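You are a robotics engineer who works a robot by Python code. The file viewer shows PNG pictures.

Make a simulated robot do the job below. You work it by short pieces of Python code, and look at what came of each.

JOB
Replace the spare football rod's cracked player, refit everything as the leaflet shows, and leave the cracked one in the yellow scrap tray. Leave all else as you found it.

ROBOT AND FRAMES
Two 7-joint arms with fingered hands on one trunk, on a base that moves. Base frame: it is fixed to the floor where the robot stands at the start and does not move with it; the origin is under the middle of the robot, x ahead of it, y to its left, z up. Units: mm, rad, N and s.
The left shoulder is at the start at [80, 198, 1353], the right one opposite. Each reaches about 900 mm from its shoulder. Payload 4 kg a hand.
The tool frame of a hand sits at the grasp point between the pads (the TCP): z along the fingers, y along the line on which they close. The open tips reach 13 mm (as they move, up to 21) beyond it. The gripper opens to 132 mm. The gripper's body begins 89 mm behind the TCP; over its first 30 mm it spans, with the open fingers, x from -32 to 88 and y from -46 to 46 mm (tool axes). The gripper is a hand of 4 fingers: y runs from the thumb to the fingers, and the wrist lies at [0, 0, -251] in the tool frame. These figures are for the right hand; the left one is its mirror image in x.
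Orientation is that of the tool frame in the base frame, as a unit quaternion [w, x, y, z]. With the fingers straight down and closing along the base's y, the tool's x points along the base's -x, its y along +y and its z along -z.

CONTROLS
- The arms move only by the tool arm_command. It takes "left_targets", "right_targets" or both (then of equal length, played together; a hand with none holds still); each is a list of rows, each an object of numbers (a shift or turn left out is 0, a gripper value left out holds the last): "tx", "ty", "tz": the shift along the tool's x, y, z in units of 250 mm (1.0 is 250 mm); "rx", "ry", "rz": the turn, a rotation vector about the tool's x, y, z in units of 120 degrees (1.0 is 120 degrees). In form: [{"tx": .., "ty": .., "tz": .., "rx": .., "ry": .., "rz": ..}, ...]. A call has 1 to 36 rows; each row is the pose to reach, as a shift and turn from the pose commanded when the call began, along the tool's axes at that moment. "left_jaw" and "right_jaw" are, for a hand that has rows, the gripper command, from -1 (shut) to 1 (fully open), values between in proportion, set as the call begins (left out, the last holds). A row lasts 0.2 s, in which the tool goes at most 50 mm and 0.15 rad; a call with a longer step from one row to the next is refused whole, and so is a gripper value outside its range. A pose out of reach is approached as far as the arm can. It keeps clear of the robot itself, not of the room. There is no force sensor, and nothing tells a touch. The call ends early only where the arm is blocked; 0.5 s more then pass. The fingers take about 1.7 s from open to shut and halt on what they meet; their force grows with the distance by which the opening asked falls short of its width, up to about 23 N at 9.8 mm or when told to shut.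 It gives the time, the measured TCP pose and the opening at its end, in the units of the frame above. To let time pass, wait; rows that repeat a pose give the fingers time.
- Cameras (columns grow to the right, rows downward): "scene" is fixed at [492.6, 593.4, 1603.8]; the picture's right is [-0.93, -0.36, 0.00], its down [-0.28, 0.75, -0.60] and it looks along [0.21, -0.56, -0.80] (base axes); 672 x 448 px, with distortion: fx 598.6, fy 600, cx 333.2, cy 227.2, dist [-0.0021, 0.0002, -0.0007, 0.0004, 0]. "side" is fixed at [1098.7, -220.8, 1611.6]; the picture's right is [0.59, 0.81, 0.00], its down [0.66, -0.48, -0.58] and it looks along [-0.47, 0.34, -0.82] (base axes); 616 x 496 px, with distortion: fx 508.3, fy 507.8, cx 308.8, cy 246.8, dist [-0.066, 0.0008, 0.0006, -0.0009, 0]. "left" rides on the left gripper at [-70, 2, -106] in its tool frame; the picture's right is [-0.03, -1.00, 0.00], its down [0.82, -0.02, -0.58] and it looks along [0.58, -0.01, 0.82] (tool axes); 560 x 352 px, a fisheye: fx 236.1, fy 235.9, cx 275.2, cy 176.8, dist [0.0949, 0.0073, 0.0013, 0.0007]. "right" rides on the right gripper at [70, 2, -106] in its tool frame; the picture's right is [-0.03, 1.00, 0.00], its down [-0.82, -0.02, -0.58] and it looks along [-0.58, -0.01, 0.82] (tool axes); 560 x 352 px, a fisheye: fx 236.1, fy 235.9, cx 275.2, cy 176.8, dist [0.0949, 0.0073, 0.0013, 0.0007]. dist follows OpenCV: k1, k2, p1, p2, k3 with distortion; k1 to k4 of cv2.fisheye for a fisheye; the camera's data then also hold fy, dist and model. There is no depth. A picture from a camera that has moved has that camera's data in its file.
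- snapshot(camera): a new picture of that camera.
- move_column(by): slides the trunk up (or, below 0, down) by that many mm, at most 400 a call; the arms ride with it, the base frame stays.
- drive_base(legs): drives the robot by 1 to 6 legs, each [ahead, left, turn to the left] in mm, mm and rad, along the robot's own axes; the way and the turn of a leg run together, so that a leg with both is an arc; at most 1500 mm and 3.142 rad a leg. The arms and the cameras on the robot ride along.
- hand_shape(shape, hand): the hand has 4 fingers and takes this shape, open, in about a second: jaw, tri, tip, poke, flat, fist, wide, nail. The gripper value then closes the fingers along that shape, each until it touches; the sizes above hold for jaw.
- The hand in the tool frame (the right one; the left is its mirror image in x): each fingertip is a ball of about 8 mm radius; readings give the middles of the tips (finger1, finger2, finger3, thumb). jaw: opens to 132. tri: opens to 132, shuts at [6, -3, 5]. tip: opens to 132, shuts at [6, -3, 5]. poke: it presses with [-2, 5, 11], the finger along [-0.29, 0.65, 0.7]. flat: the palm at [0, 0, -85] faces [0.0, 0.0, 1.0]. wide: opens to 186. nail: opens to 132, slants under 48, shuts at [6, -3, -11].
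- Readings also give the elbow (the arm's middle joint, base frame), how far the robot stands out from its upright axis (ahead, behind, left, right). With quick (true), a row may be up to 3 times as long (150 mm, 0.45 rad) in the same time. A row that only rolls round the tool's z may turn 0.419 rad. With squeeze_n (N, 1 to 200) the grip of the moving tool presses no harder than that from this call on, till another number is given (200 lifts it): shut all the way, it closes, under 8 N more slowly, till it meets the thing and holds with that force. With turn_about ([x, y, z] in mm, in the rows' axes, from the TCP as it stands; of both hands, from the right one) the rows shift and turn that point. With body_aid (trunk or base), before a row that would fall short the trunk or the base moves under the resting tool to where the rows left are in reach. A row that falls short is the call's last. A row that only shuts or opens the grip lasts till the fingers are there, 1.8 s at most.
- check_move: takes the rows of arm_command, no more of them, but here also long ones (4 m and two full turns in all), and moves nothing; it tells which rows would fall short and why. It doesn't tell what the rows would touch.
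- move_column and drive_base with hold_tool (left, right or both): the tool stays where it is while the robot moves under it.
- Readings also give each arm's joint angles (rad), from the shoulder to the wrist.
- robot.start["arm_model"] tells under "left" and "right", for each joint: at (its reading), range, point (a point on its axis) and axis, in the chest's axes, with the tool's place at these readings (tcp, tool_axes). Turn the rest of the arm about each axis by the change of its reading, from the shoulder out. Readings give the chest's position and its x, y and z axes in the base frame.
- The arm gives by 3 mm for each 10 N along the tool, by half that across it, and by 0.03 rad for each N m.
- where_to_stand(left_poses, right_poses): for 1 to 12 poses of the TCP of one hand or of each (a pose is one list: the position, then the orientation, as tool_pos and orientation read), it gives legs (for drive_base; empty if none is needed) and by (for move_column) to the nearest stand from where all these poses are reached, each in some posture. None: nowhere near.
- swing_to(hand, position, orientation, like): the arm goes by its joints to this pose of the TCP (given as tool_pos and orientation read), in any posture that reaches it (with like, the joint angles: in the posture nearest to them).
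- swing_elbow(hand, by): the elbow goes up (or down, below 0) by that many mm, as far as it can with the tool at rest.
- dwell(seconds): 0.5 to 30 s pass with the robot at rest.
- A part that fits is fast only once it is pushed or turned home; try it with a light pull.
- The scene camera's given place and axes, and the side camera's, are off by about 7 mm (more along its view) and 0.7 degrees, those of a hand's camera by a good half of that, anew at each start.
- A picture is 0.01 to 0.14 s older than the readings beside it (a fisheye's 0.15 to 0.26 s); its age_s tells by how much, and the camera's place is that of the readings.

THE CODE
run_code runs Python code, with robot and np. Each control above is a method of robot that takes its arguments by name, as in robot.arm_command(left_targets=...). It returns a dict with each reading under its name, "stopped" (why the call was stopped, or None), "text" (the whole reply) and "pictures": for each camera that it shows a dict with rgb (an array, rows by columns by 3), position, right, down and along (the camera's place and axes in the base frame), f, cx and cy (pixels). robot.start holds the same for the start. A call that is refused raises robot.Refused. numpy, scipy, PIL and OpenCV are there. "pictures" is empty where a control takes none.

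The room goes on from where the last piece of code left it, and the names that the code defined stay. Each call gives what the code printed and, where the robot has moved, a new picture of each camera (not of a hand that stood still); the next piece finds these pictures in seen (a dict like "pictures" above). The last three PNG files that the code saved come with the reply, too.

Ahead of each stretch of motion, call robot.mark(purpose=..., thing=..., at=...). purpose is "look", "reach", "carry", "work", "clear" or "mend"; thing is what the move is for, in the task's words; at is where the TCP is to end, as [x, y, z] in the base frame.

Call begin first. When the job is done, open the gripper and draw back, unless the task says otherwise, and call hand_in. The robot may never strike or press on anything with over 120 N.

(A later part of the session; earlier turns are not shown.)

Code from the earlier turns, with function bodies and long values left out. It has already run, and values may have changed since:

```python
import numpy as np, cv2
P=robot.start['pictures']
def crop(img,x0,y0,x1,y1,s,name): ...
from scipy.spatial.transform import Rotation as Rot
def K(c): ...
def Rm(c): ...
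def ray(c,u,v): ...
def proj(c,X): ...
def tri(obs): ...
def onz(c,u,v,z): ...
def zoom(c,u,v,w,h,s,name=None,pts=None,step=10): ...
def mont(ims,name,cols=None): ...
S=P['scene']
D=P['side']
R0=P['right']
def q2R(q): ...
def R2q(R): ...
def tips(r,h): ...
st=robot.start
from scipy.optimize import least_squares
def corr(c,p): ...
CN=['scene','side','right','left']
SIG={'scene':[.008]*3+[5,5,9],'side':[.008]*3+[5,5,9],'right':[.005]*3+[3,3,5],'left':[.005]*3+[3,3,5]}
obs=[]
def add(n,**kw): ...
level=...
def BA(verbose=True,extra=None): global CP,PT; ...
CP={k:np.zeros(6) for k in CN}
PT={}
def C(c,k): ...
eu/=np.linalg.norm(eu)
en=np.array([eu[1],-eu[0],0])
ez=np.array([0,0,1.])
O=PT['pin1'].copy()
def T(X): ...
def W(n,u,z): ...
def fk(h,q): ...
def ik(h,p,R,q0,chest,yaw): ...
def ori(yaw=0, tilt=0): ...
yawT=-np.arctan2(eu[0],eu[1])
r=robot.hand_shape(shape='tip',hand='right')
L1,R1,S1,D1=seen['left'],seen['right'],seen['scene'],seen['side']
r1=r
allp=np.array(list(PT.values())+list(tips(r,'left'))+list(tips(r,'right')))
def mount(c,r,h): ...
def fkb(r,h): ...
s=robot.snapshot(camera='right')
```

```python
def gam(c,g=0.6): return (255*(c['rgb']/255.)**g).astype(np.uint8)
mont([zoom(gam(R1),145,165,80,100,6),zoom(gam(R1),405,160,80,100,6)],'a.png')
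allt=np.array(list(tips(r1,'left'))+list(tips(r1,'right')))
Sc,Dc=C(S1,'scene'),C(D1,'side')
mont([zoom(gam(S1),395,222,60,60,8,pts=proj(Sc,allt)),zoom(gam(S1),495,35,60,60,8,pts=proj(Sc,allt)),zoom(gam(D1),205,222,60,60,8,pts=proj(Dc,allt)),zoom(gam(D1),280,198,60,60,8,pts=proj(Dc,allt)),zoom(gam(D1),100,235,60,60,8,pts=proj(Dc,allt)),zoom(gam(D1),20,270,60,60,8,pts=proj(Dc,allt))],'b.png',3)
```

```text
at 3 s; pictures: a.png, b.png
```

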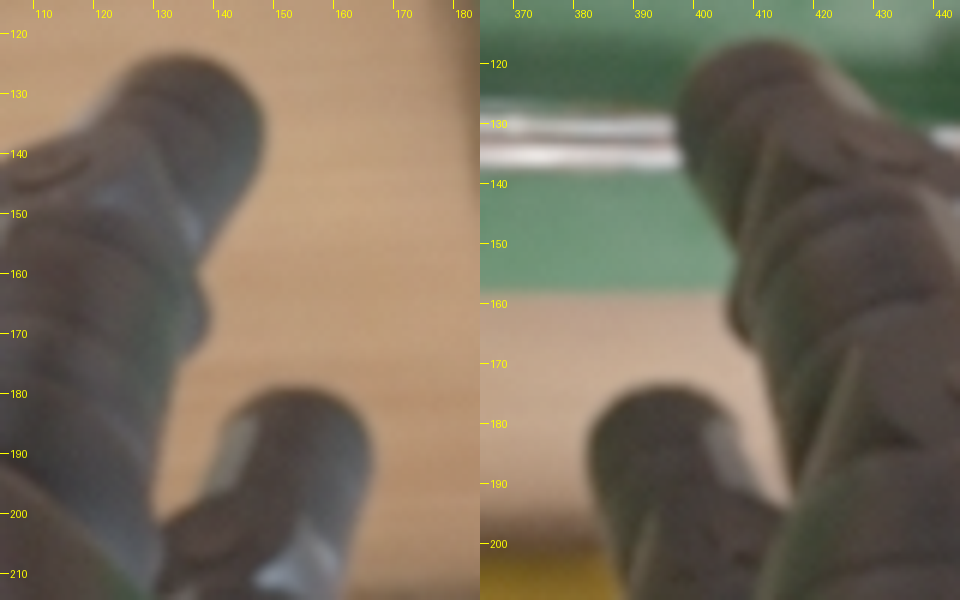

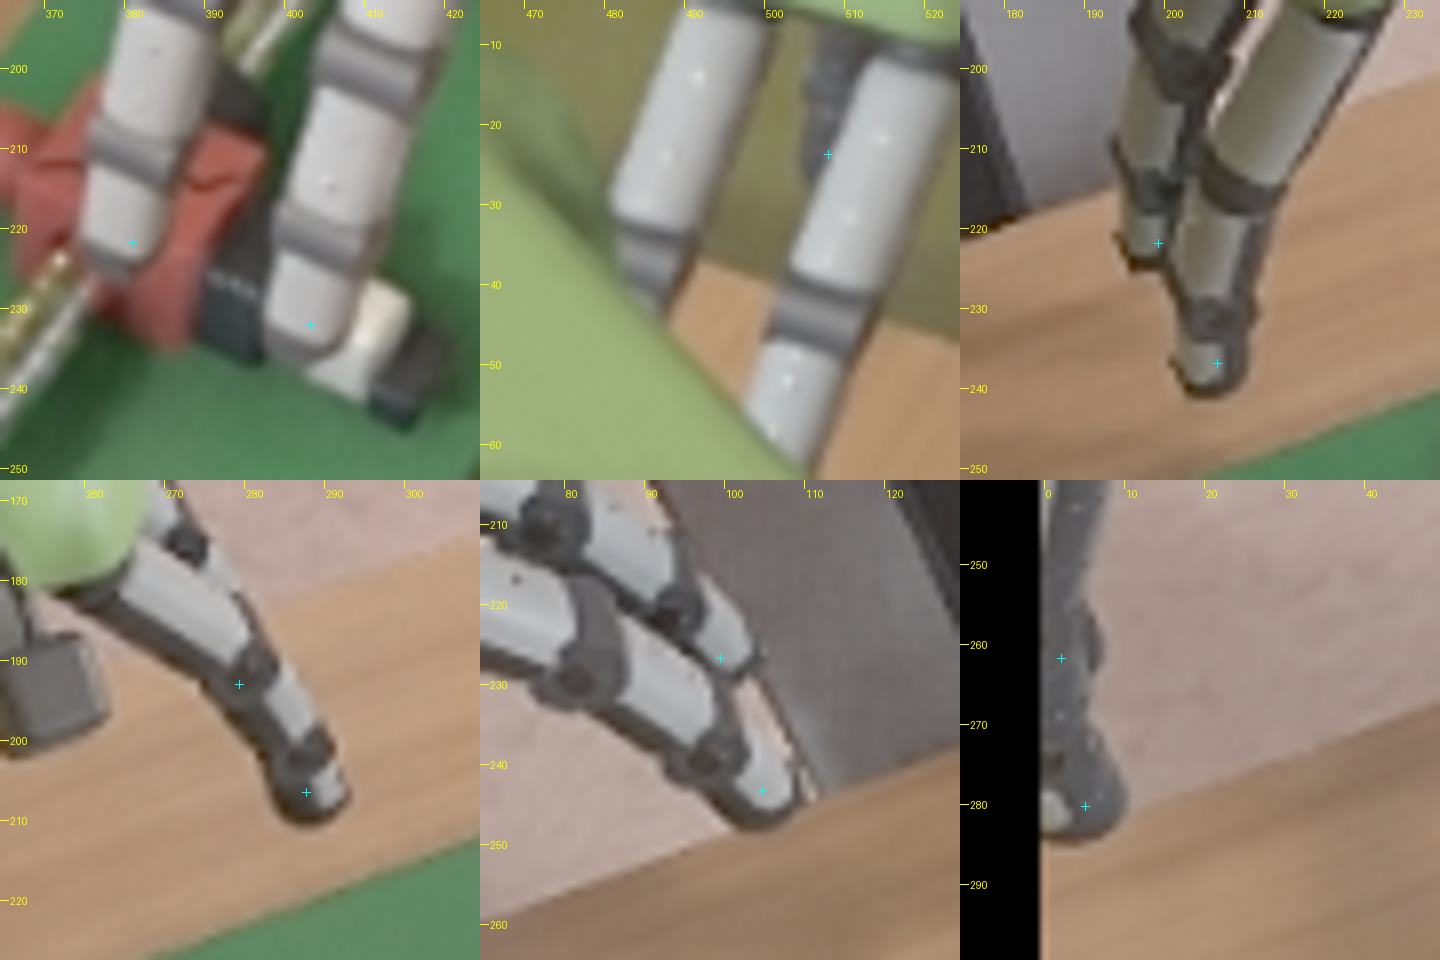

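```python
MP={'left':np.array([-70,2,-106.]),'right':np.array([70,2,-106.])}
def orth(R): u,s,vt=np.linalg.svd(R);return u@vt
MR={'left':orth(mount(P['left'],st,'left')[1]+mount(L1,r1,'left')[1]),'right':orth(mount(P['right'],st,'right')[1]+mount(R1,r1,'right')[1])}
def fuse(r,h,c=None):
    R=q2R(r[h+'_orientation']);p=np.array(r[h+'_tool_pos'],float)
    if c is None: return p,R
    R2=MR[h].T@Rm(c);R=orth(R+R2);return (p+np.array(c['position'])-R@MP[h])/2,R
def handcam(h,p,R,base=None):
    d=dict(base or P[h]);d['position']=p+R@MP[h];d['right'],d['down'],d['along']=MR[h]@R.T;return d
VIEW={} # name -> dict(h,p,R,img)
def addview(name,h,p,R,c,sig=0.7): VIEW[name]=dict(h=h,p=np.array(p),R=R,c=c,sig=sig);VC.setdefault(name,np.zeros(6))
VC={}
addview('L0','left',*fuse(st,'left',P['left']),P['left']);addview('R0','right',*fuse(st,'right',R0),R0)
addview('L1','left',*fuse(r1,'left',L1),L1);addview('R1','right',*fuse(r1,'right',R1),R1)
def vpose(name,vc=None):
    v=VIEW[name];c=(vc or VC)[name];return v['p']+c[3:],Rot.from_rotvec(c[:3]).as_matrix()@v['R']
def cam(name,cp=None,vc=None):
    cp=cp or CP
    if name=='S': return corr(S,cp['scene'])
    if name=='D': return corr(D,cp['side'])
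    if name in('TL','TR'):
        h='left' if name=='TL' else 'right';return corr(handcam(h,np.zeros(3),np.eye(3)),cp[h])
    v=VIEW[name];return corr(handcam(v['h'],*vpose(name,vc),base=v['c']),cp[v['h']])
OB=[] # (camname, point, u,v,sig); point: name | (viewname or None, xyz)
for k,c,n,u,v,s in obs: OB.append(({'scene':'S','side':'D','right':'R0'}[k],n,u,v,s if n[:2] not in('yt','wt') else 1.5))
JT={'right':np.array([[18,74,5],[-18,74,5],[-18,-74,5],[18,-74,5.]])};JT['left']=JT['right']*[-1,1,1]
for cn,vn,i,u,v in [('S','L0',0,531.3,364.8),('S','L0',1,563,374.8),('S','R0',1,581.7,158.6),('D','R0',2,56.3,175.3),('D','R0',1,137.5,139),('D','L0',2,207,123.3),('D','L0',3,216.3,133.2),('D','L0',0,279.8,103.6),('D','L0',1,269.7,94.6),
  ('S','L1',0,380,221.3),('S','L1',1,402.7,232),('D','L1',2,198,221.3),('D','L1',3,206,237),('D','L1',0,287.8,206.6),('D','R1',1,104.3,243.6),('D','R1',2,5.3,280),('R1','L1',3,492.5,145),('R1','L1',2,506.5,110.5)]:
    OB.append((cn,(vn,JT[VIEW[vn]['h']][i]),u,v,0.8))
for i,u,v in [(0,147.3,140),(1,162.5,189),(2,386.3,191.3),(3,403.2,143.2)]: OB.append(('TL',(None,JT['left'][i]),u,v,0.6))
for i,u,v in [(0,412,131),(1,395,186),(2,154,191.3),(3,133.5,138.3)]: OB.append(('TR',(None,JT['right'][i]),u,v,0.6))
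def ad(n,s=0.5,**kw):
    for k,(u,v) in kw.items(): OB.append((k,n,u,v,s))
ad('pin1',L1=(270,60.1));ad('pin2',L1=(62,79));ad('cap',L1=(531.5,92.3),R1=(279,133))
ad('p2a',L1=(76.5,56));ad('p2b',L1=(52.3,61.5));ad('p2c',L1=(64.5,100.3));ad('p2d',L1=(88,97))
ad('newhole',R1=(202.6,252.8));ad('matA',R1=(197,162.3));ad('matB',R1=(176,66.3));ad('ytA',1.5,R1=(331.5,262));ad('ytB',1.5,R1=(342.5,218));ad('wt1',1.5,R1=(253.5,223))
ad('p1a',L1=(292,35.8),S=(376.7,200.7),D=(257,269));ad('p1b',L1=(248.7,36.7),S=(366.3,214.7),D=(271.5,263.3));ad('p1c',L1=(250,86.6),S=(386.3,224.5),D=(264.5,247.5),R1=(501.5,126.5));ad('p1d',L1=(290.3,86.6),S=(397.5,210),D=(248.7,253),R1=(485.5,125.5))
level[2]+=['p1a','p1b','p1c','p1d']
def BA(verbose=True,extra=None):
    global CP,PT,VC
    names=sorted({o[1] for o in OB if isinstance(o[1],str)});vn=list(VIEW)
    X0=[PT[n] if n in PT else tri([(cam(o[0]),o[2],o[3]) for o in OB if isinstance(o[1],str) and o[1]==n])[0] for n in names]
    x0=np.concatenate([np.concatenate([CP[k] for k in CN]),np.concatenate([VC[k] for k in vn]),np.ravel(X0)]);nv=24+6*len(vn)
    by={}
    for o in OB: by.setdefault(o[0],[]).append(o)
    def res(x,det=False):
        cp={k:x[6*i:6*i+6] for i,k in enumerate(CN)};vc={k:x[24+6*i:30+6*i] for i,k in enumerate(vn)};pt=dict(zip(names,x[nv:].reshape(-1,3)))
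        r=[cp[k]/np.array(SIG[k]) for k in CN]+[vc[k]/np.array([.0015]*3+[VIEW[k]['sig']]*3) for k in vn];dd=[];vp={}
        for cn,L in by.items():
            X=[]
            for o in L:
                if isinstance(o[1],str): X.append(pt[o[1]])
                elif o[1][0] is None: X.append(o[1][1])
                else:
                    if o[1][0] not in vp: vp[o[1][0]]=vpose(o[1][0],vc)
                    p,R=vp[o[1][0]];X.append(p+R@o[1][1])
            e=proj(cam(cn,cp,vc),X)-np.array([o[2:4] for o in L]);r.append((e/np.array([o[4] for o in L])[:,None]).ravel())
            if det: dd+=[(cn,o[1] if isinstance(o[1],str) else o[1][0],ee.round(1).tolist()) for o,ee in zip(L,e) if np.abs(ee).max()>1.6*o[4]]
        for L in level:
            z=np.array([pt[n][2] for n in L if n in pt]);r.append((z-z.mean())/0.4)
        if extra: r.append(extra(pt))
        if det: return cp,vc,pt,dd
        return np.concatenate(r)
    s=least_squares(res,x0,loss='soft_l1',f_scale=2,x_scale='jac',max_nfev=25)
    CP,VC,PT,dd=res(s.x,True)
    if verbose:
        for k in CN: print(k,np.degrees(CP[k][:3]).round(2),CP[k][3:].round(1))
        for k in vn: print(k,np.degrees(VC[k][:3]).round(2),VC[k][3:].round(1))
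        print('; '.join(f"{n} {T(PT[n]).tolist()}" for n in names));print(dd)
np.set_printoptions(suppress=True,linewidth=160)
BA()
```

```text
scene [-0.59 -0.06 -0.03] [ 2.5 -5.4  1.6]
side [-0.15  0.41 -0.45] [-4.7  0.6  1. ]
right [ 0.08 -0.11 -0.21] [1.1 0.5 6.2]
left [ 0.01  0.2  -0.62] [ 0.4 -0.9 -6. ]
L0 [0.   0.   0.01] [-0.8 -0.6  0. ]
R0 [ 0.   -0.02  0.06] [ 0.7  0.7 -0.3]
L1 [-0.01 -0.   -0.05] [-0.  -0.5  0.4]
R1 [ 0.01  0.01 -0.06] [ 0.2  0.5 -0.1]
cap [0.9, -296.0, 849.1]; matA [49.7, -413.2, 832.4]; matB [-83.3, -414.4, 832.4]; newhole [224.9, -436.8, 857.7]; p1a [16.7, -16.3, 864.8]; p1b [15.9, 15.4, 864.5]; p1c [-22.4, 15.4, 864.6]; p1d [-22.2, -16.8, 864.8]; p2a [15.0, 168.0, 864.7]; p2b [14.8, 198.9, 864.6]; p2c [-23.0, 198.3, 864.7]; p2d [-23.1, 167.7, 864.7]; p3a [14.6, 352.0, 864.7]; p3b [13.3, 383.7, 864.7]; p3c [-24.0, 383.1, 864.7]; p3d [-23.9, 351.9, 864.7]; pin1 [-0.3, -0.6, 873.9]; pin2 [-1.4, 183.3, 873.9]; pin3 [-2.1, 367.9, 873.8]; wt1 [169.0, -341.7, 834.2]; ytA [264.3, -199.5, 854.2]; ytB [143.6, -198.0, 854.2]; ytC [148.0, -36.0, 854.2]; ytD [266.6, -38.6, 854.2]
[('S', 'p1c', [1.6, -0.2]), ('D', 'L1', [1.3, 0.1]), ('D', 'R1', [-1.5, -0.2]), ('D', 'p1b', [1.6, -0.5]), ('R0', 'wt1', [0.1, 3.5])]
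at 3 s; pictures: none, as the robot has not moved
```

```python
from scipy.spatial.transform import Slerp
from scipy.interpolate import PchipInterpolator
def T(X): X=np.array(X)-O; return np.array([X@en,X@eu,X[2]]).round(1)
Rh=Rot.from_euler('z',-0.1858).as_matrix()@np.diag([-1,1,-1.])
CMD={'left':(vpose('L1')[0],Rh.copy()),'right':(vpose('R1')[0],Rh.copy())}
LOG=[]
def plan(h,way,v=40,w=0.13):
    p0,R0_=CMD[h];ps=[p0]+[np.array(a,float) for a,b in way];Rs=[R0_]+[b for a,b in way]
    seg=[max(np.linalg.norm(ps[i+1]-ps[i])/v,Rot.from_matrix(Rs[i].T@Rs[i+1]).magnitude()/w,1e-3) for i in range(len(way))]
    t=np.r_[0,np.cumsum(seg)];return t,np.array(ps),Rot.from_matrix(Rs)
def sample(h,pl,n,smooth=True):
    t,ps,Rs=pl;k=np.arange(1,n+1)/n
    if n>=4: # short ramps at both ends
        vv=np.ones(n);vv[0]=vv[-1]=0.5;k=np.cumsum(vv)/vv.sum()
    s=np.minimum(k*t[-1],t[-1])
    Pp=PchipInterpolator(t,ps)(s) if smooth and len(t)>2 else np.stack([np.interp(s,t,ps[:,i]) for i in range(3)],1)
    return list(zip(Pp,Slerp(t,Rs)(s).as_matrix()))
def torows(h,poses):
    p0,R0_=CMD[h];rows=[]
    for p,R in poses:
        d=R0_.T@(p-p0)/250;rv=Rot.from_matrix(R0_.T@R).as_rotvec()/np.radians(120)
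        rows.append(dict(zip(['tx','ty','tz','rx','ry','rz'],[float(x) for x in np.r_[d,rv]])))
    return rows
def jaw(wd): return float(np.clip(wd/66-1,-1,1))
def show(r,hs=('left','right')):
    print('t',r['t'],'stopped',r['stopped'],'chest z',r['chest position'][2])
    for h in hs:
        p,R=fuse(r,h);print(h,'at',T(p),'meas-cmd',(T(p)-T(CMD[h][0])).round(1),'rot',np.degrees(np.array([en,eu,ez])@Rot.from_matrix(R@CMD[h][1].T).as_rotvec()).round(2),'w',r[h+'_width'],'\n  tips',r[h+'_fingertips'],'\n  q',r[h+'_joint angles'])
def go(left=None,right=None,lw=None,rw=None,v=40,w=0.13,n=None,hold=0,smooth=True,check=False,quiet=False,**kw):
    global r
    pls={h:plan(h,way,v,w) for h,way in(('left',left),('right',right)) if way}
    if n is None:
        m=max(pl[0][-1] for pl in pls.values());n=int(np.ceil(m));n+=(n>=3)
    poses={h:sample(h,pl,n,smooth) for h,pl in pls.items()}
    for h in poses: poses[h]+=[poses[h][-1]]*hold
    a={h+'_targets':torows(h,poses[h]) for h in poses}
    if check: return print(robot.check_move(**a)['text'])
    if lw is not None: a['left_jaw']=jaw(lw)
    if rw is not None: a['right_jaw']=jaw(rw)
    r=robot.arm_command(**a,**kw)
    for h in poses: CMD[h]=poses[h][-1];LOG.append((h,CMD[h],fuse(r,h),r['stopped']))
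    if r['stopped']: print('STOPPED',r['text'])
    if not quiet: show(r,list(poses))
    return r
PIN={'right':np.array([6,-3,5.]),'left':np.array([-6,-3,5.])}
def at(h,n,u,z,R,off=None): return (W(n,u,z)-R@(PIN[h] if off is None else np.array(off,float)),R)
RR=ori(-90);RL=ori(90)
tr=at('right',0.9,-296,895,RR);tl=at('left',0,-26,915,RL)
go(left=[tl],right=[tr],check=True)
robot.mark(purpose="reach",thing="cap (right hand) and buffer (left hand)",at=list(tr[0]))
robot.hand_shape(shape='tip',hand='left')
go(left=[tl],right=[tr],lw=48,rw=42)
```

```text
every row is in reach
left fingertips at the last pose, as now bent (base frame): [[556.0, 1.0, 915.0], [549.0, -35.0, 915.0], [695.0, -63.0, 915.0], [701.0, -27.0, 915.0]]
right fingertips at the last pose, as now bent (base frame): [[657.0, -294.0, 895.0], [650.0, -329.0, 895.0], [505.0, -301.0, 895.0], [512.0, -266.0, 895.0]]
t 7.9 stopped None chest z 1349.6
left at [ -3.6 -31.5 921. ] meas-cmd [-0.6  0.5  1. ] rot [0.23 0.1  0.19] w 47.5 
  tips [[-17.6, 32.1, 5.1], [17.2, 32.6, 4.4], [17.5, -32.1, 5.1], [-18.1, -31.8, 4.9]] 
  q [-0.248, -0.482, 1.058, 1.421, 2.03, 2.653, -0.866]
right at [   3.  -303.5  899.5] meas-cmd [-0.9 -1.5 -0.5] rot [0.13 0.34 0.35] w 39.9 
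  tips [[17.6, 29.0, 5.3], [-18.0, 28.8, 5.9], [-18.3, -29.7, 4.4], [17.5, -29.4, 6.4]] 
  q [-0.127, -0.457, 0.969, 1.443, 2.107, 2.569, 2.231]
at 8 s; pictures: scene, right, left, side
```

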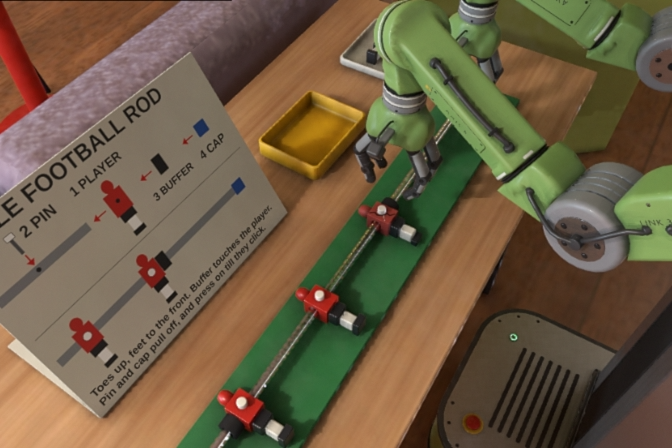

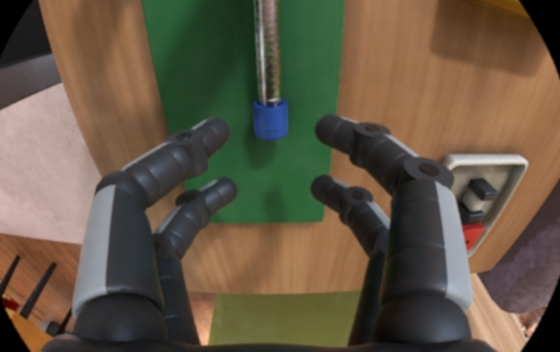

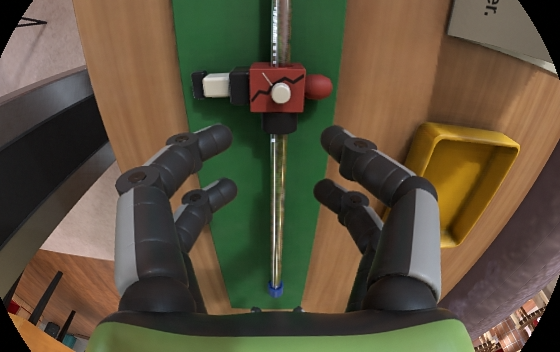

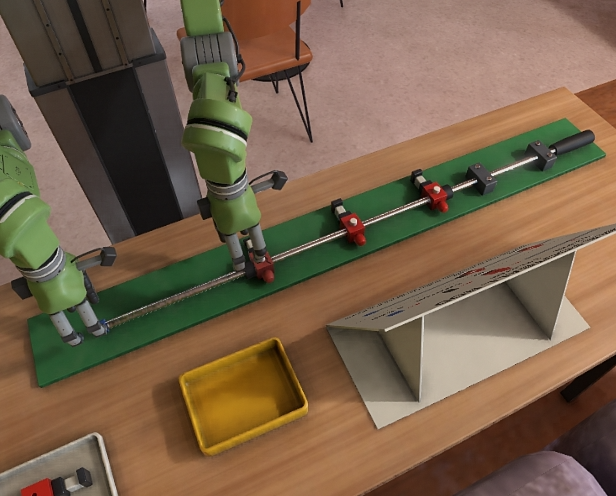

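```python
def best(h,r,c=None,wc=0.5):
    p,R=fuse(r,h,c);return (1-wc)*p+wc*CMD[h][0],R
L2,R2=seen['left'],seen['right'];r2=r
addview('L2','left',*fuse(r,'left',L2),L2);addview('R2','right',*fuse(r,'right',R2),R2)
allp=np.array(list(PT.values()))
def circ(n,u,z,rad,k=24): 
    a=np.linspace(0,2*np.pi,k,endpoint=False);return np.array([W(n+rad*np.cos(t),u,z+rad*np.sin(t)) for t in a])
capm=np.vstack([circ(.9,-284.5,849,11.5,12),circ(.9,-307.5,849,11.5,12)])
bufm=np.vstack([circ(0,-16.5,849,14.7,12),circ(0,-35,849,14.7,12)])
mont([zoom(gam(L2,.7),265,100,150,100,8,pts=proj(cam('L2'),np.vstack([allp,bufm]))),zoom(gam(R2,.7),270,115,70,80,10,pts=proj(cam('R2'),np.vstack([allp,capm])))],'a.png')
mont([zoom(R2,255,212,170,40,6,pts=proj(cam('R2'),allp)),zoom(L2,270,295,100,40,8,pts=proj(cam('L2'),allp))],'b.png',1)
```

```text
at 8 s; pictures: b.png
```

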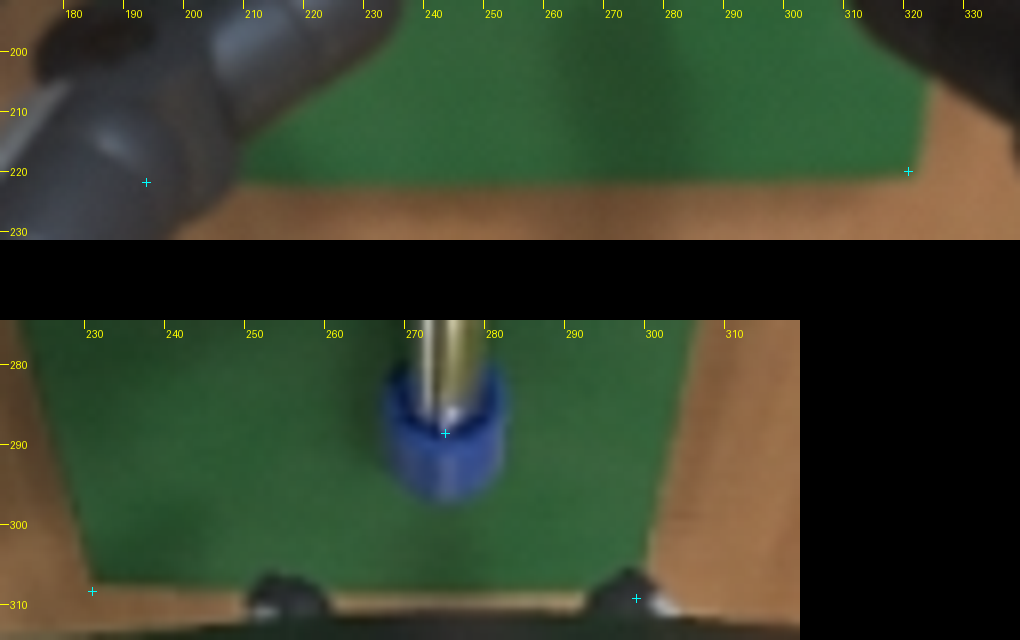

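View /workdir/runs/start0/a.png

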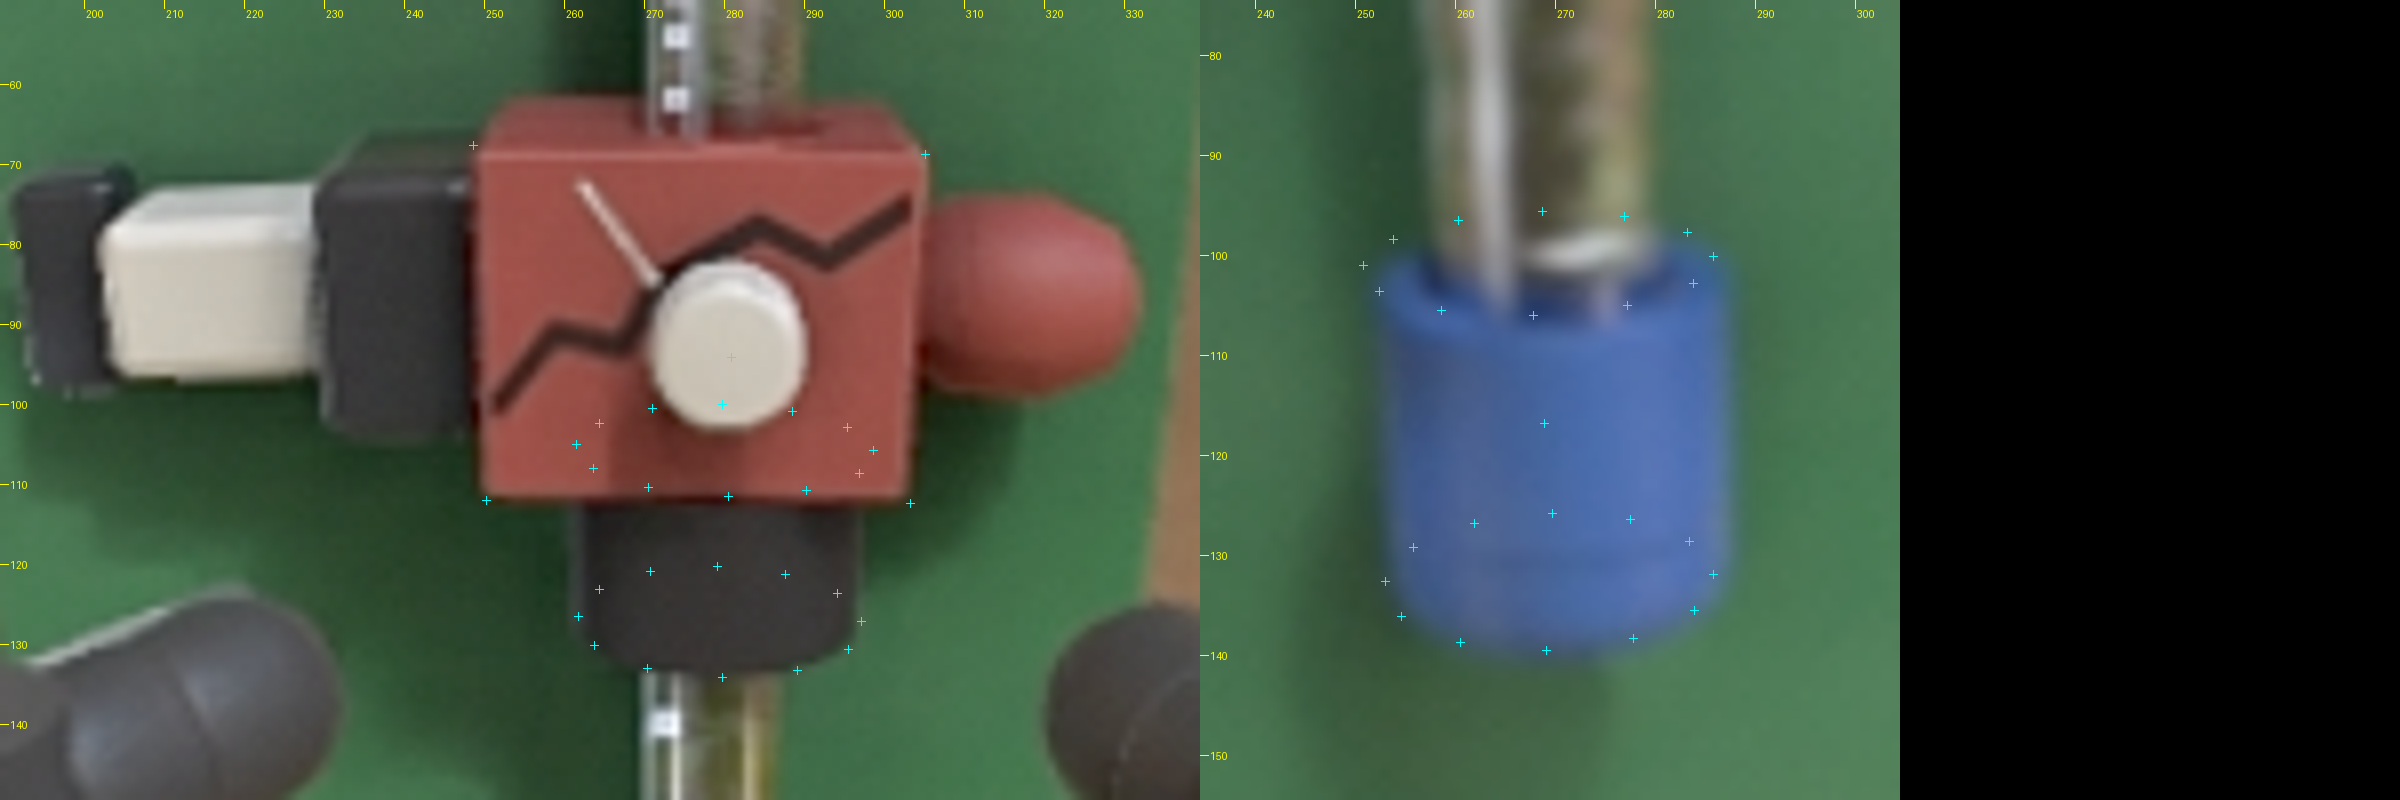

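```python
ad('cap',R2=(270.1,117.6),L2=(275.1,288.2));ad('pin1',L2=(280.5,93.7));ad('p1c',L2=(248.7,68.3));ad('p1b',L2=(305.3,68.3));ad('p1a',L2=(303,111.6));ad('p1d',L2=(249.8,111.3))
ad('matA',R2=(322.3,220.5),L2=(300,308.7));ad('matB',L2=(231.2,307.3))
BA()
def tipsn(h,wd): return JT[h]*[1,0,1]+np.array([[0,1,0],[0,1,0],[0,-1,0],[0,-1,0]])*(wd/2+8)
def ballpts(X,c,rad=8,k=16):
    out=[]
    for x in X:
        d=x-c['position'];d/=np.linalg.norm(d);a=np.cross(d,[0,0.3,1]);a/=np.linalg.norm(a);b=np.cross(d,a)
        out+=[x+rad*(np.cos(t)*a+np.sin(t)*b) for t in np.linspace(0,2*np.pi,k,endpoint=False)]
    return proj(c,out)
mont([zoom(gam(L2),278,165,180,100,8,pts=ballpts(tipsn('left',48),cam('TL'))),zoom(gam(R2),275,160,180,100,8,pts=ballpts(tipsn('right',42),cam('TR')))],'a.png',1)
```

```text
scene [-0.58 -0.03 -0.  ] [ 2.8 -5.3  1.2]
side [-0.13  0.44 -0.42] [-4.   0.3  0.5]
right [ 0.07 -0.1  -0.18] [1.1 0.5 6.2]
left [ 0.12  0.22 -0.62] [ 0.4 -1.2 -6.1]
L0 [0.   0.   0.01] [-0.9 -0.6 -0. ]
R0 [ 0.01 -0.02  0.06] [ 0.7  0.6 -0.3]
L1 [-0.02 -0.01 -0.03] [ 0.1 -0.5  0.4]
R1 [ 0.    0.01 -0.05] [ 0.4  0.4 -0. ]
L2 [-0.02  0.01 -0.02] [ 0.2 -0.2  0.2]
R2 [ 0.01  0.01 -0.  ] [-0.4  0.3 -0.2]
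cap [1.1, -296.1, 849.1]; matA [50.6, -413.7, 832.0]; matB [-83.1, -414.8, 831.9]; newhole [225.5, -437.0, 857.5]; p1a [16.8, -16.2, 864.7]; p1b [16.1, 15.4, 864.4]; p1c [-22.3, 15.1, 864.5]; p1d [-22.2, -16.7, 864.6]; p2a [15.0, 168.1, 864.6]; p2b [14.8, 199.0, 864.5]; p2c [-23.0, 198.4, 864.6]; p2d [-23.1, 167.8, 864.6]; p3a [14.5, 352.2, 864.6]; p3b [13.2, 383.9, 864.6]; p3c [-24.1, 383.3, 864.6]; p3d [-24.0, 352.1, 864.6]; pin1 [-0.4, -0.6, 873.7]; pin2 [-1.4, 183.4, 873.7]; pin3 [-2.2, 368.1, 873.6]; wt1 [169.4, -341.8, 834.0]; ytA [264.7, -199.4, 854.0]; ytB [143.9, -198.0, 854.1]; ytC [148.2, -35.9, 854.0]; ytD [266.9, -38.4, 854.0]
[('S', 'p1c', [1.7, -0.4]), ('D', 'L1', [1.3, 0.1]), ('D', 'R1', [-1.4, -0.4]), ('D', 'p1b', [1.7, -0.4]), ('R0', 'wt1', [0.1, 3.5])]
at 8 s; pictures: a.png
```

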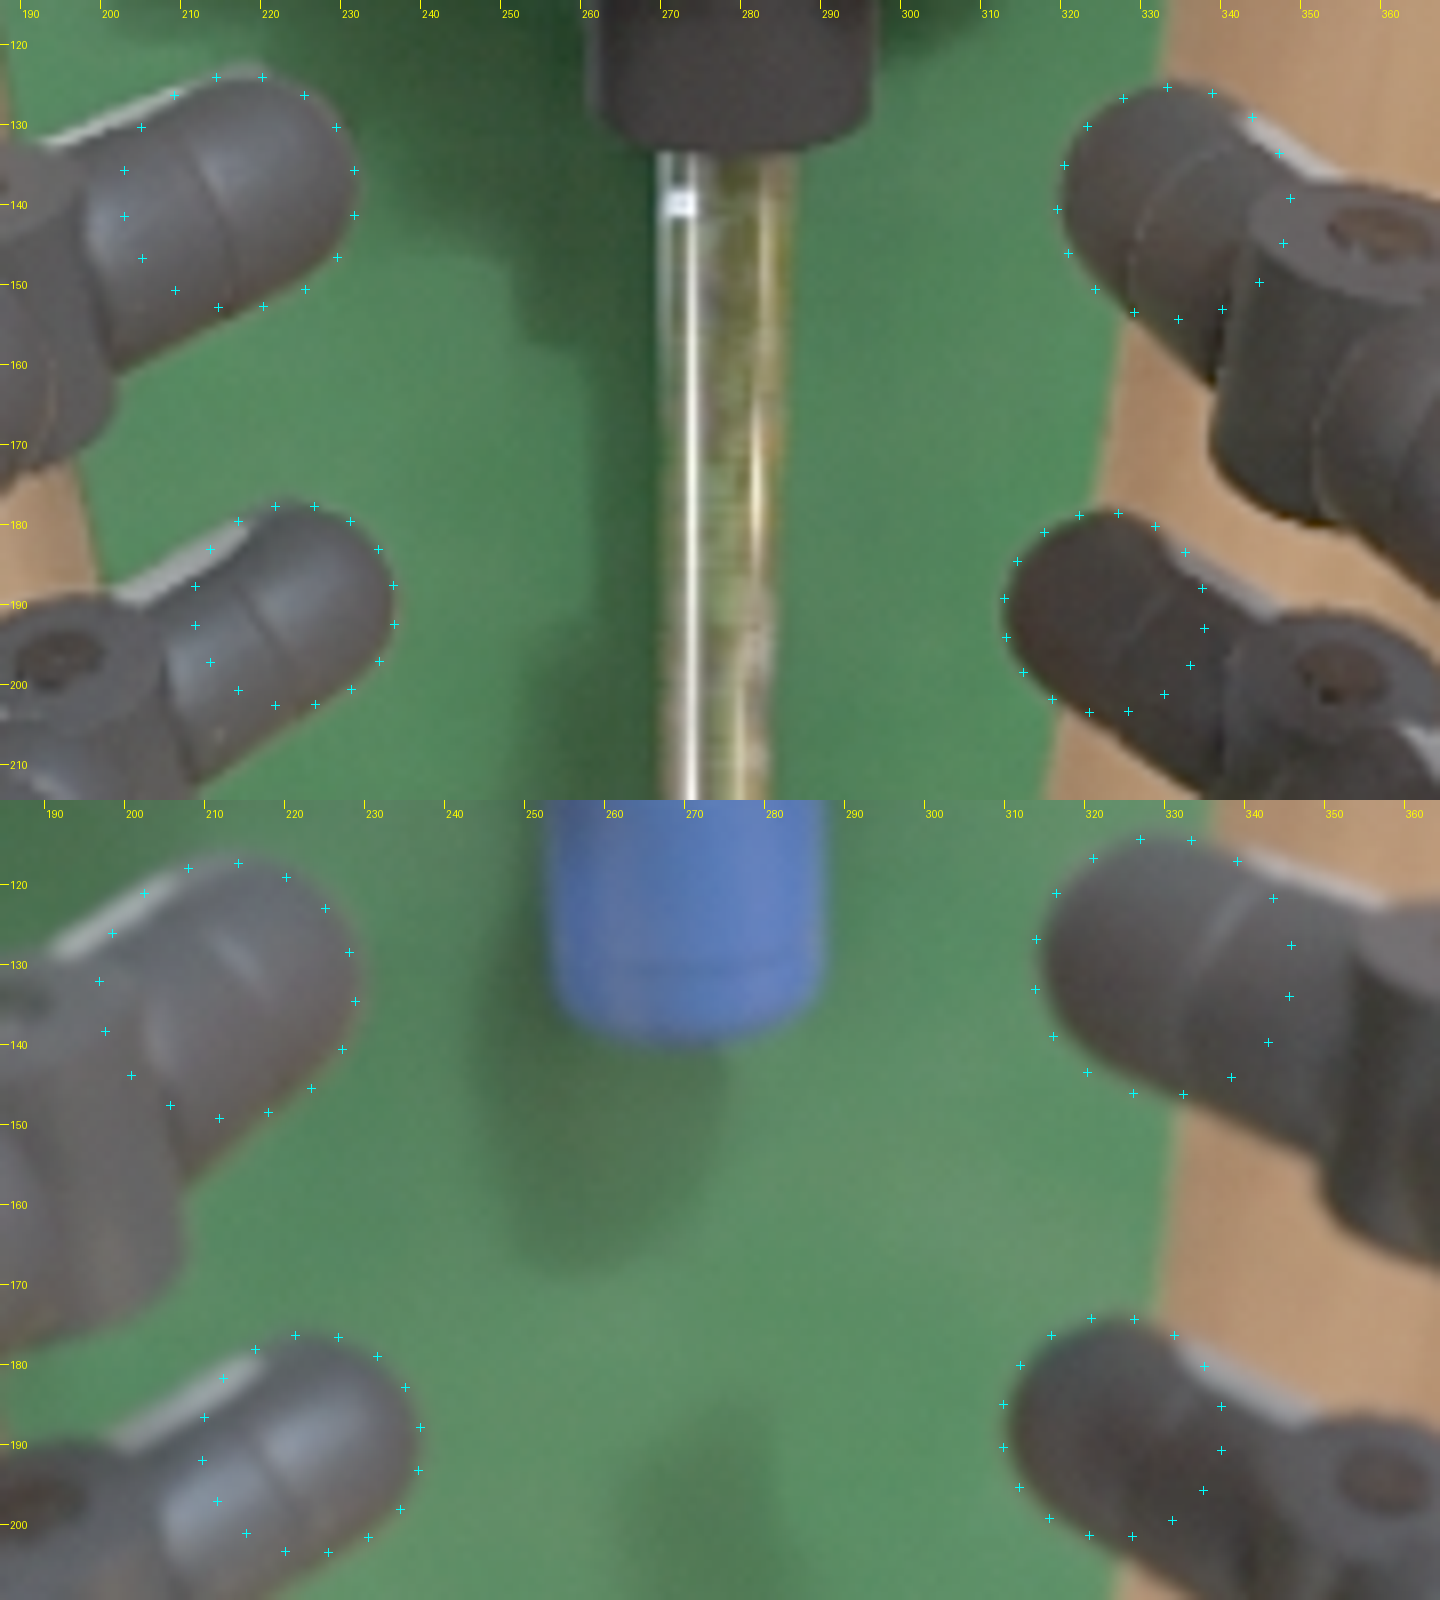

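```python
eu=PT['pin3']-PT['cap'];eu[2]=0;eu/=np.linalg.norm(eu);en=np.array([eu[1],-eu[0],0]);O=PT['pin1'].copy();O[2]=0
print(T(PT['cap']),T(PT['p1a']),T(PT['p1b']),T(PT['newhole']))
PIN={'right':np.array([17.8,0,5.3]),'left':np.array([-17.8,0,5.0])}
RR=ori(-90);RL=ori(90);ZR=849.0
BIAS={h:(vpose(v)[0]-CMD[h][0]) for h,v in(('left','L2'),('right','R2'))};print(BIAS)
def atb(h,n,u,z,R,off=None,k=1.0):
    p,R=at(h,n,u,z,R,off);return p-k*BIAS[h],R
tr=atb('right',0,-295.5,ZR,RR,k=.6);tl=atb('left',0,-27,ZR,RL,k=.6)
robot.mark(purpose="reach",thing="cap (right hand) and buffer (left hand)",at=list(tr[0]))
go(left=[atb('left',0,-28,880,RL,k=.6),tl],right=[atb('right',0,-295.5,872,RR,k=.6),tr],v=18)
```

```text
[   0.  -295.6  849.1] [ 17.1 -15.7 864.7] [ 16.5  15.9 864.4] [ 223.7 -437.5  857.5]
{'left': array([-0.31815719,  0.16336755,  0.67713344]), 'right': array([-1.39726681, -1.63062995, -0.65867835])}
t 10.2 stopped None chest z 1353.4
left at [  1.7 -44.4 853.7] meas-cmd [1.5 0.5 0.1] rot [ 0.09 -0.07  0.31] w 47.5 
  tips [[-17.6, 32.1, 5.1], [17.2, 32.6, 4.4], [17.5, -32.1, 5.1], [-18.1, -31.8, 4.9]] 
  q [-0.281, -0.346, 0.745, 1.456, 2.264, 2.353, -0.592]
right at [  -0.2 -312.1  855.1] meas-cmd [-0.8  0.1  0.4] rot [ 0.13  0.34 -0.1 ] w 40.2 
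  tips [[17.6, 29.0, 5.3], [-18.0, 28.8, 5.9], [-18.3, -29.7, 4.4], [17.5, -29.4, 6.4]] 
  q [-0.099, -0.396, 0.77, 1.482, 2.257, 2.368, 2.354]
at 10 s; pictures: scene, right, left, side
```

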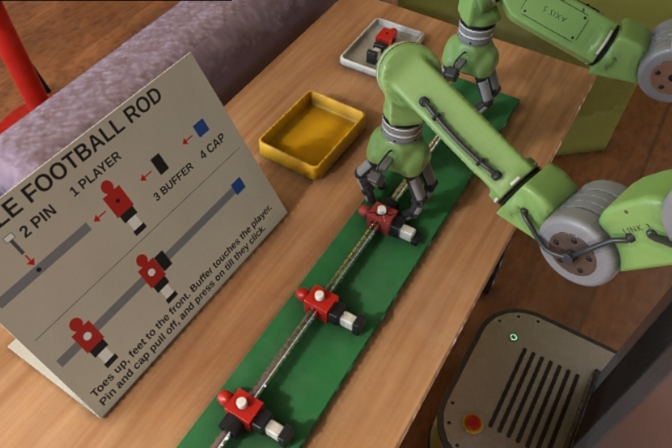

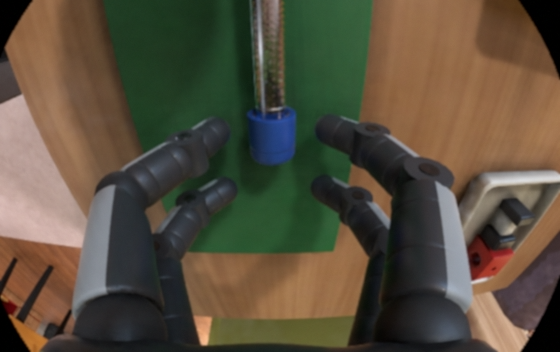

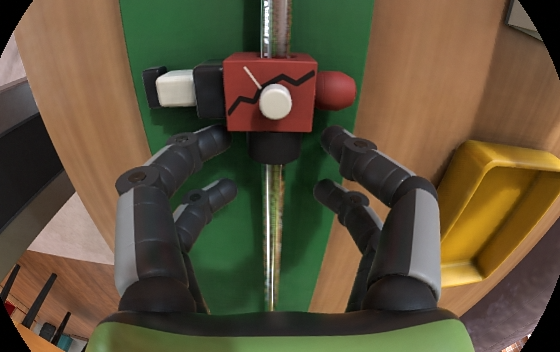

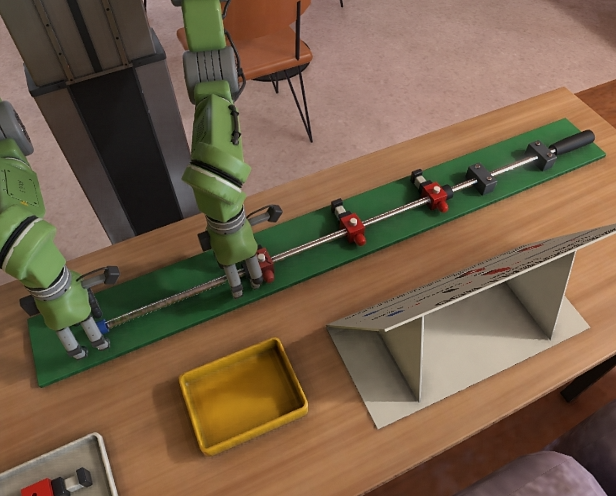

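```python
L3,R3=seen['left'],seen['right'];r3=r
addview('L3','left',*fuse(r,'left',L3),L3);addview('R3','right',*fuse(r,'right',R3),R3)
def contour(score,thr,roi,s=4):
    x0,y0,x1,y1=roi;a=cv2.resize(score[y0:y1,x0:x1].astype(np.float32),None,fx=s,fy=s,interpolation=cv2.INTER_CUBIC)
    m=(a>thr).astype(np.uint8);cs,_=cv2.findContours(m,cv2.RETR_EXTERNAL,cv2.CHAIN_APPROX_NONE);c=max(cs,key=cv2.contourArea)[:,0].astype(float)
    ctr=c.mean(0);c=c+0.5*(c-ctr)/np.linalg.norm(c-ctr,axis=1)[:,None]
    return (c[::3]+.5)/s-.5+[x0,y0]
def cylpts(c,ax,rad,L,k=48):
    ax=ax/np.linalg.norm(ax);a=np.cross(ax,[0.01,0.02,1.]);a/=np.linalg.norm(a);b=np.cross(ax,a);t=np.linspace(0,2*np.pi,k,endpoint=False)
    ring=rad*(np.cos(t)[:,None]*a+np.sin(t)[:,None]*b);return np.vstack([c+ring+ax*L/2,c+ring-ax*L/2])
from scipy.spatial import ConvexHull
def hulld(pp,q):
    e=ConvexHull(pp).equations;return (q@e[:,:2].T+e[:,2]).max(1)
def blue(c): a=c['rgb'].astype(float);return a[...,2]-(a[...,0]+a[...,1])/2
def capcont(c,roi):
    b=blue(c);x0,y0,x1,y1=roi;hi=np.percentile(b[y0:y1,x0:x1][b[y0:y1,x0:x1]>25],40);return contour(b,(hi-12)/2,roi)
q2=capcont(R2,(240,85,300,150));q3=capcont(R3,(235,95,310,175))
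def f(x):
    M=cylpts(W(*x[:3]),eu,x[3],x[4]);return np.r_[hulld(proj(cam('R2'),M),q2),hulld(proj(cam('R3'),M),q3),(x[2]-849)/.3]
s=least_squares(f,[0,-295.6,849,11.5,23],loss='cauchy',f_scale=.5);print(s.x)
CAPR,CAPL=s.x[3:]
def fitcyl(h,q,rad,L,x0,free=(1,1,1,1,1),sig=(50,50,50,50,50)):
    c=cam('TL' if h=='left' else 'TR');x0=np.array(x0,float)
    def M(x): return cylpts(x[:3],np.array([1,np.radians(x[3]),np.radians(x[4])]),rad,L)
    s=least_squares(lambda x:np.r_[hulld(proj(c,M(x)),q),(x-x0)/np.array(sig)],x0,loss='cauchy',f_scale=.5);return s.x.round(2),proj(c,M(s.x))
x,pp=fitcyl('right',q3,CAPR,CAPL,[18,0,5,0,0],sig=(50,50,50,.1,.1));print('cap in tool',x)
mont([zoom(gam(R3,.7),272,135,80,80,10,pts=pp),zoom(gam(L3,.7),275,108,110,130,6.5,pts=proj(cam('L3'),np.vstack([list(PT.values()),circ(0,-34.5,849,14.5,16)])))],'a.png')
```

```text
[   0.46531885 -296.36706806  849.12971106   11.336053     21.35474801]
cap in tool [15.99  0.72  6.3   0.   -0.01]
at 10 s; pictures: a.png
```

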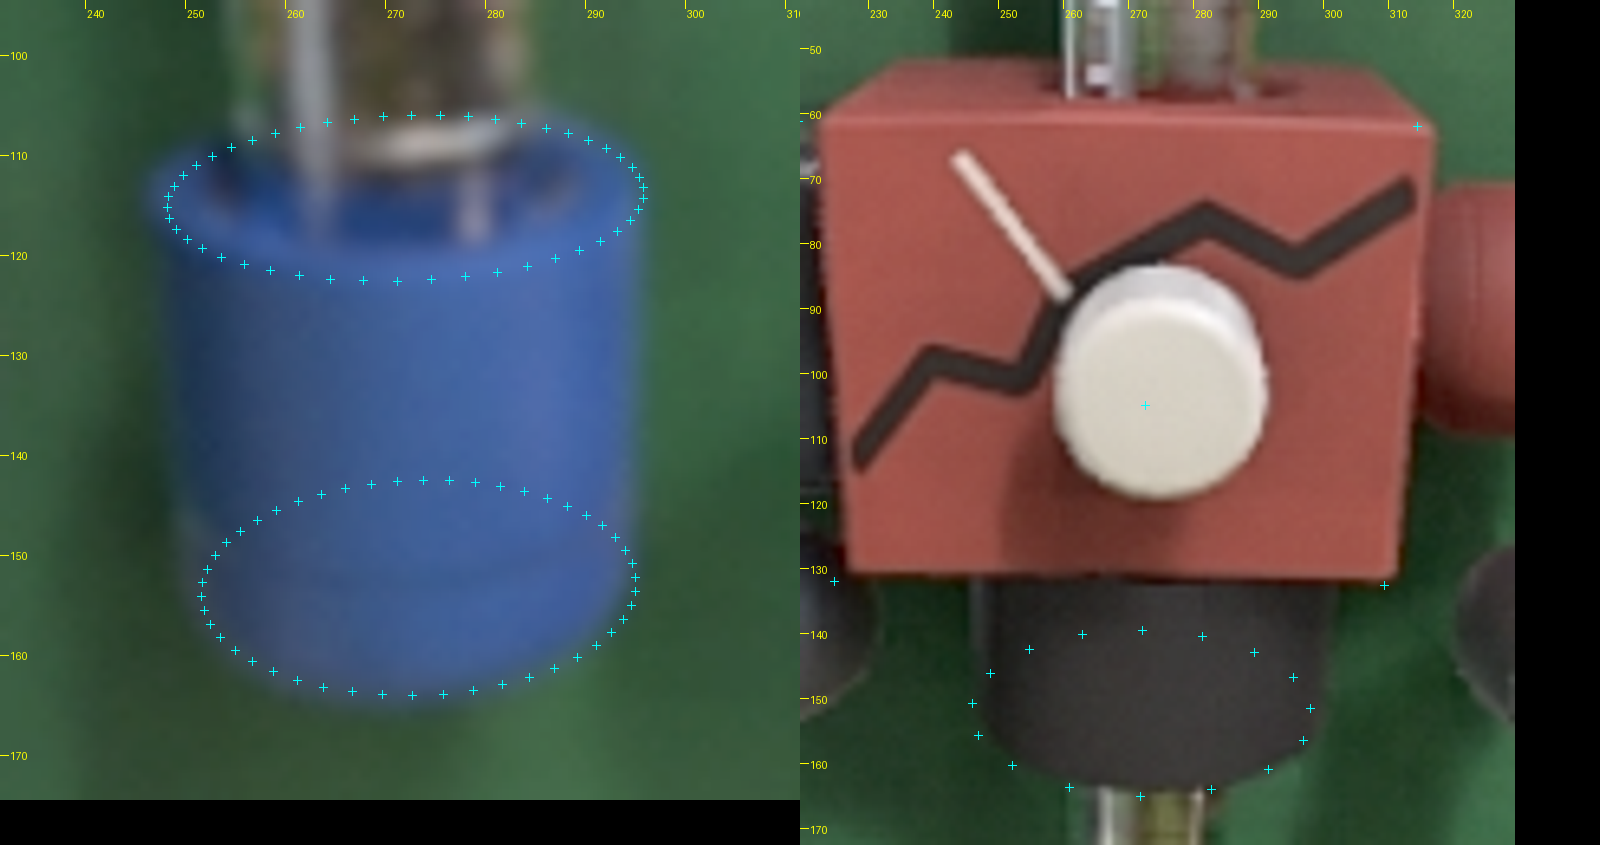

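```python
def rel(h,dn=0,du=0,dz=0,R=None): return (CMD[h][0]+dn*en+du*eu+dz*ez,CMD[h][1] if R is None else R)
robot.mark(purpose="reach",thing="cap",at=list(CMD['right'][0]))
go(right=[rel('right',0.3,-0.3,-0.6)],rw=10,n=1,hold=3)
CAPON=CMD['right']
```

```text
t 11.7 stopped None chest z 1353.3
right at [  -0.7 -311.7  853.9] meas-cmd [-1.6  0.8 -0.2] rot [0.13 0.34 0.06] w 14.6 
  tips [[18.1, 17.5, 5.1], [-17.6, 5.8, 0.8], [-17.8, -5.5, 0.7], [18.8, -16.6, 4.9]] 
  q [-0.098, -0.396, 0.768, 1.484, 2.258, 2.365, 2.354]
at 12 s; pictures: scene, right, side
```

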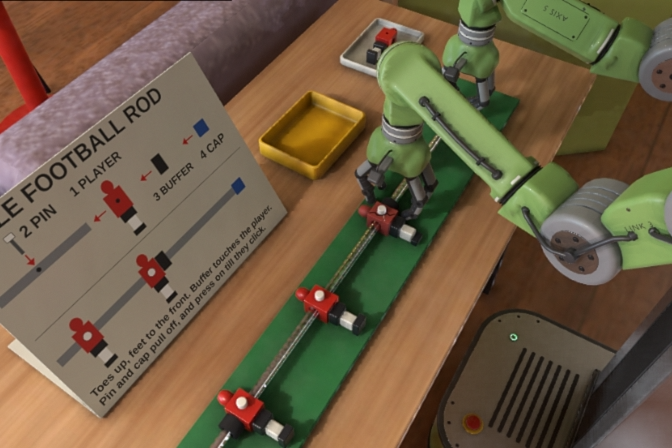

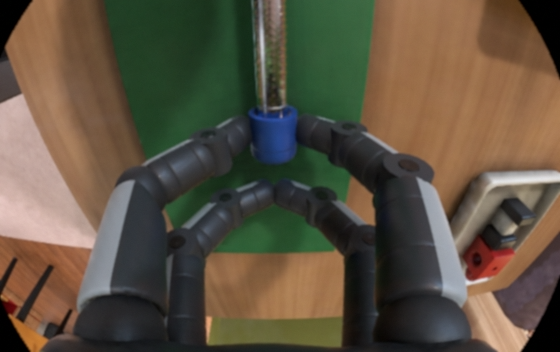

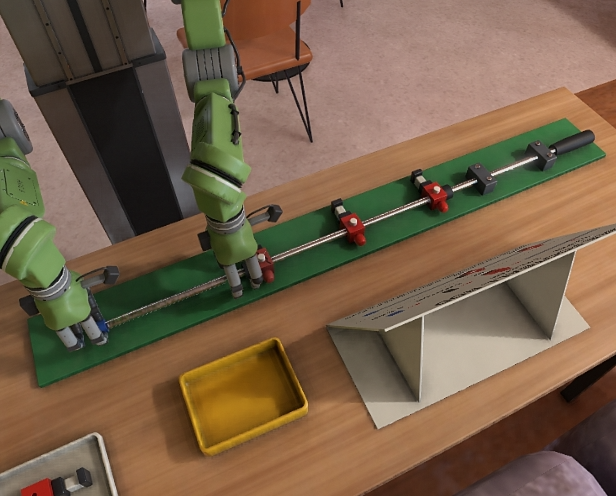

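```python
R4=seen['right']
q=capcont(R4,(235,95,310,175));print('cap in tool',fitcyl('right',q,CAPR,CAPL,[18,0,5,0,0],sig=(50,50,50,.1,.1))[0])
tr=rel('right',du=-32)
robot.mark(purpose="work",thing="cap: pull it off the rod",at=list(tr[0]))
go(right=[tr],v=6)
R5=seen_=r['pictures'].get('right')
```

```text
cap in tool [14.76  1.59  8.99  0.   -0.01]
t 13.6 stopped None chest z 1353.3
right at [  -0.8 -345.3  854.4] meas-cmd [-1.7 -0.8  0.3] rot [0.13 0.34 0.06] w 14.5 
  tips [[18.1, 17.5, 5.1], [-17.6, 5.8, 0.8], [-17.8, -5.5, 0.7], [18.8, -16.6, 4.9]] 
  q [0.003, -0.407, 0.777, 1.482, 2.262, 2.36, 2.258]
at 14 s; pictures: scene, right, side
```

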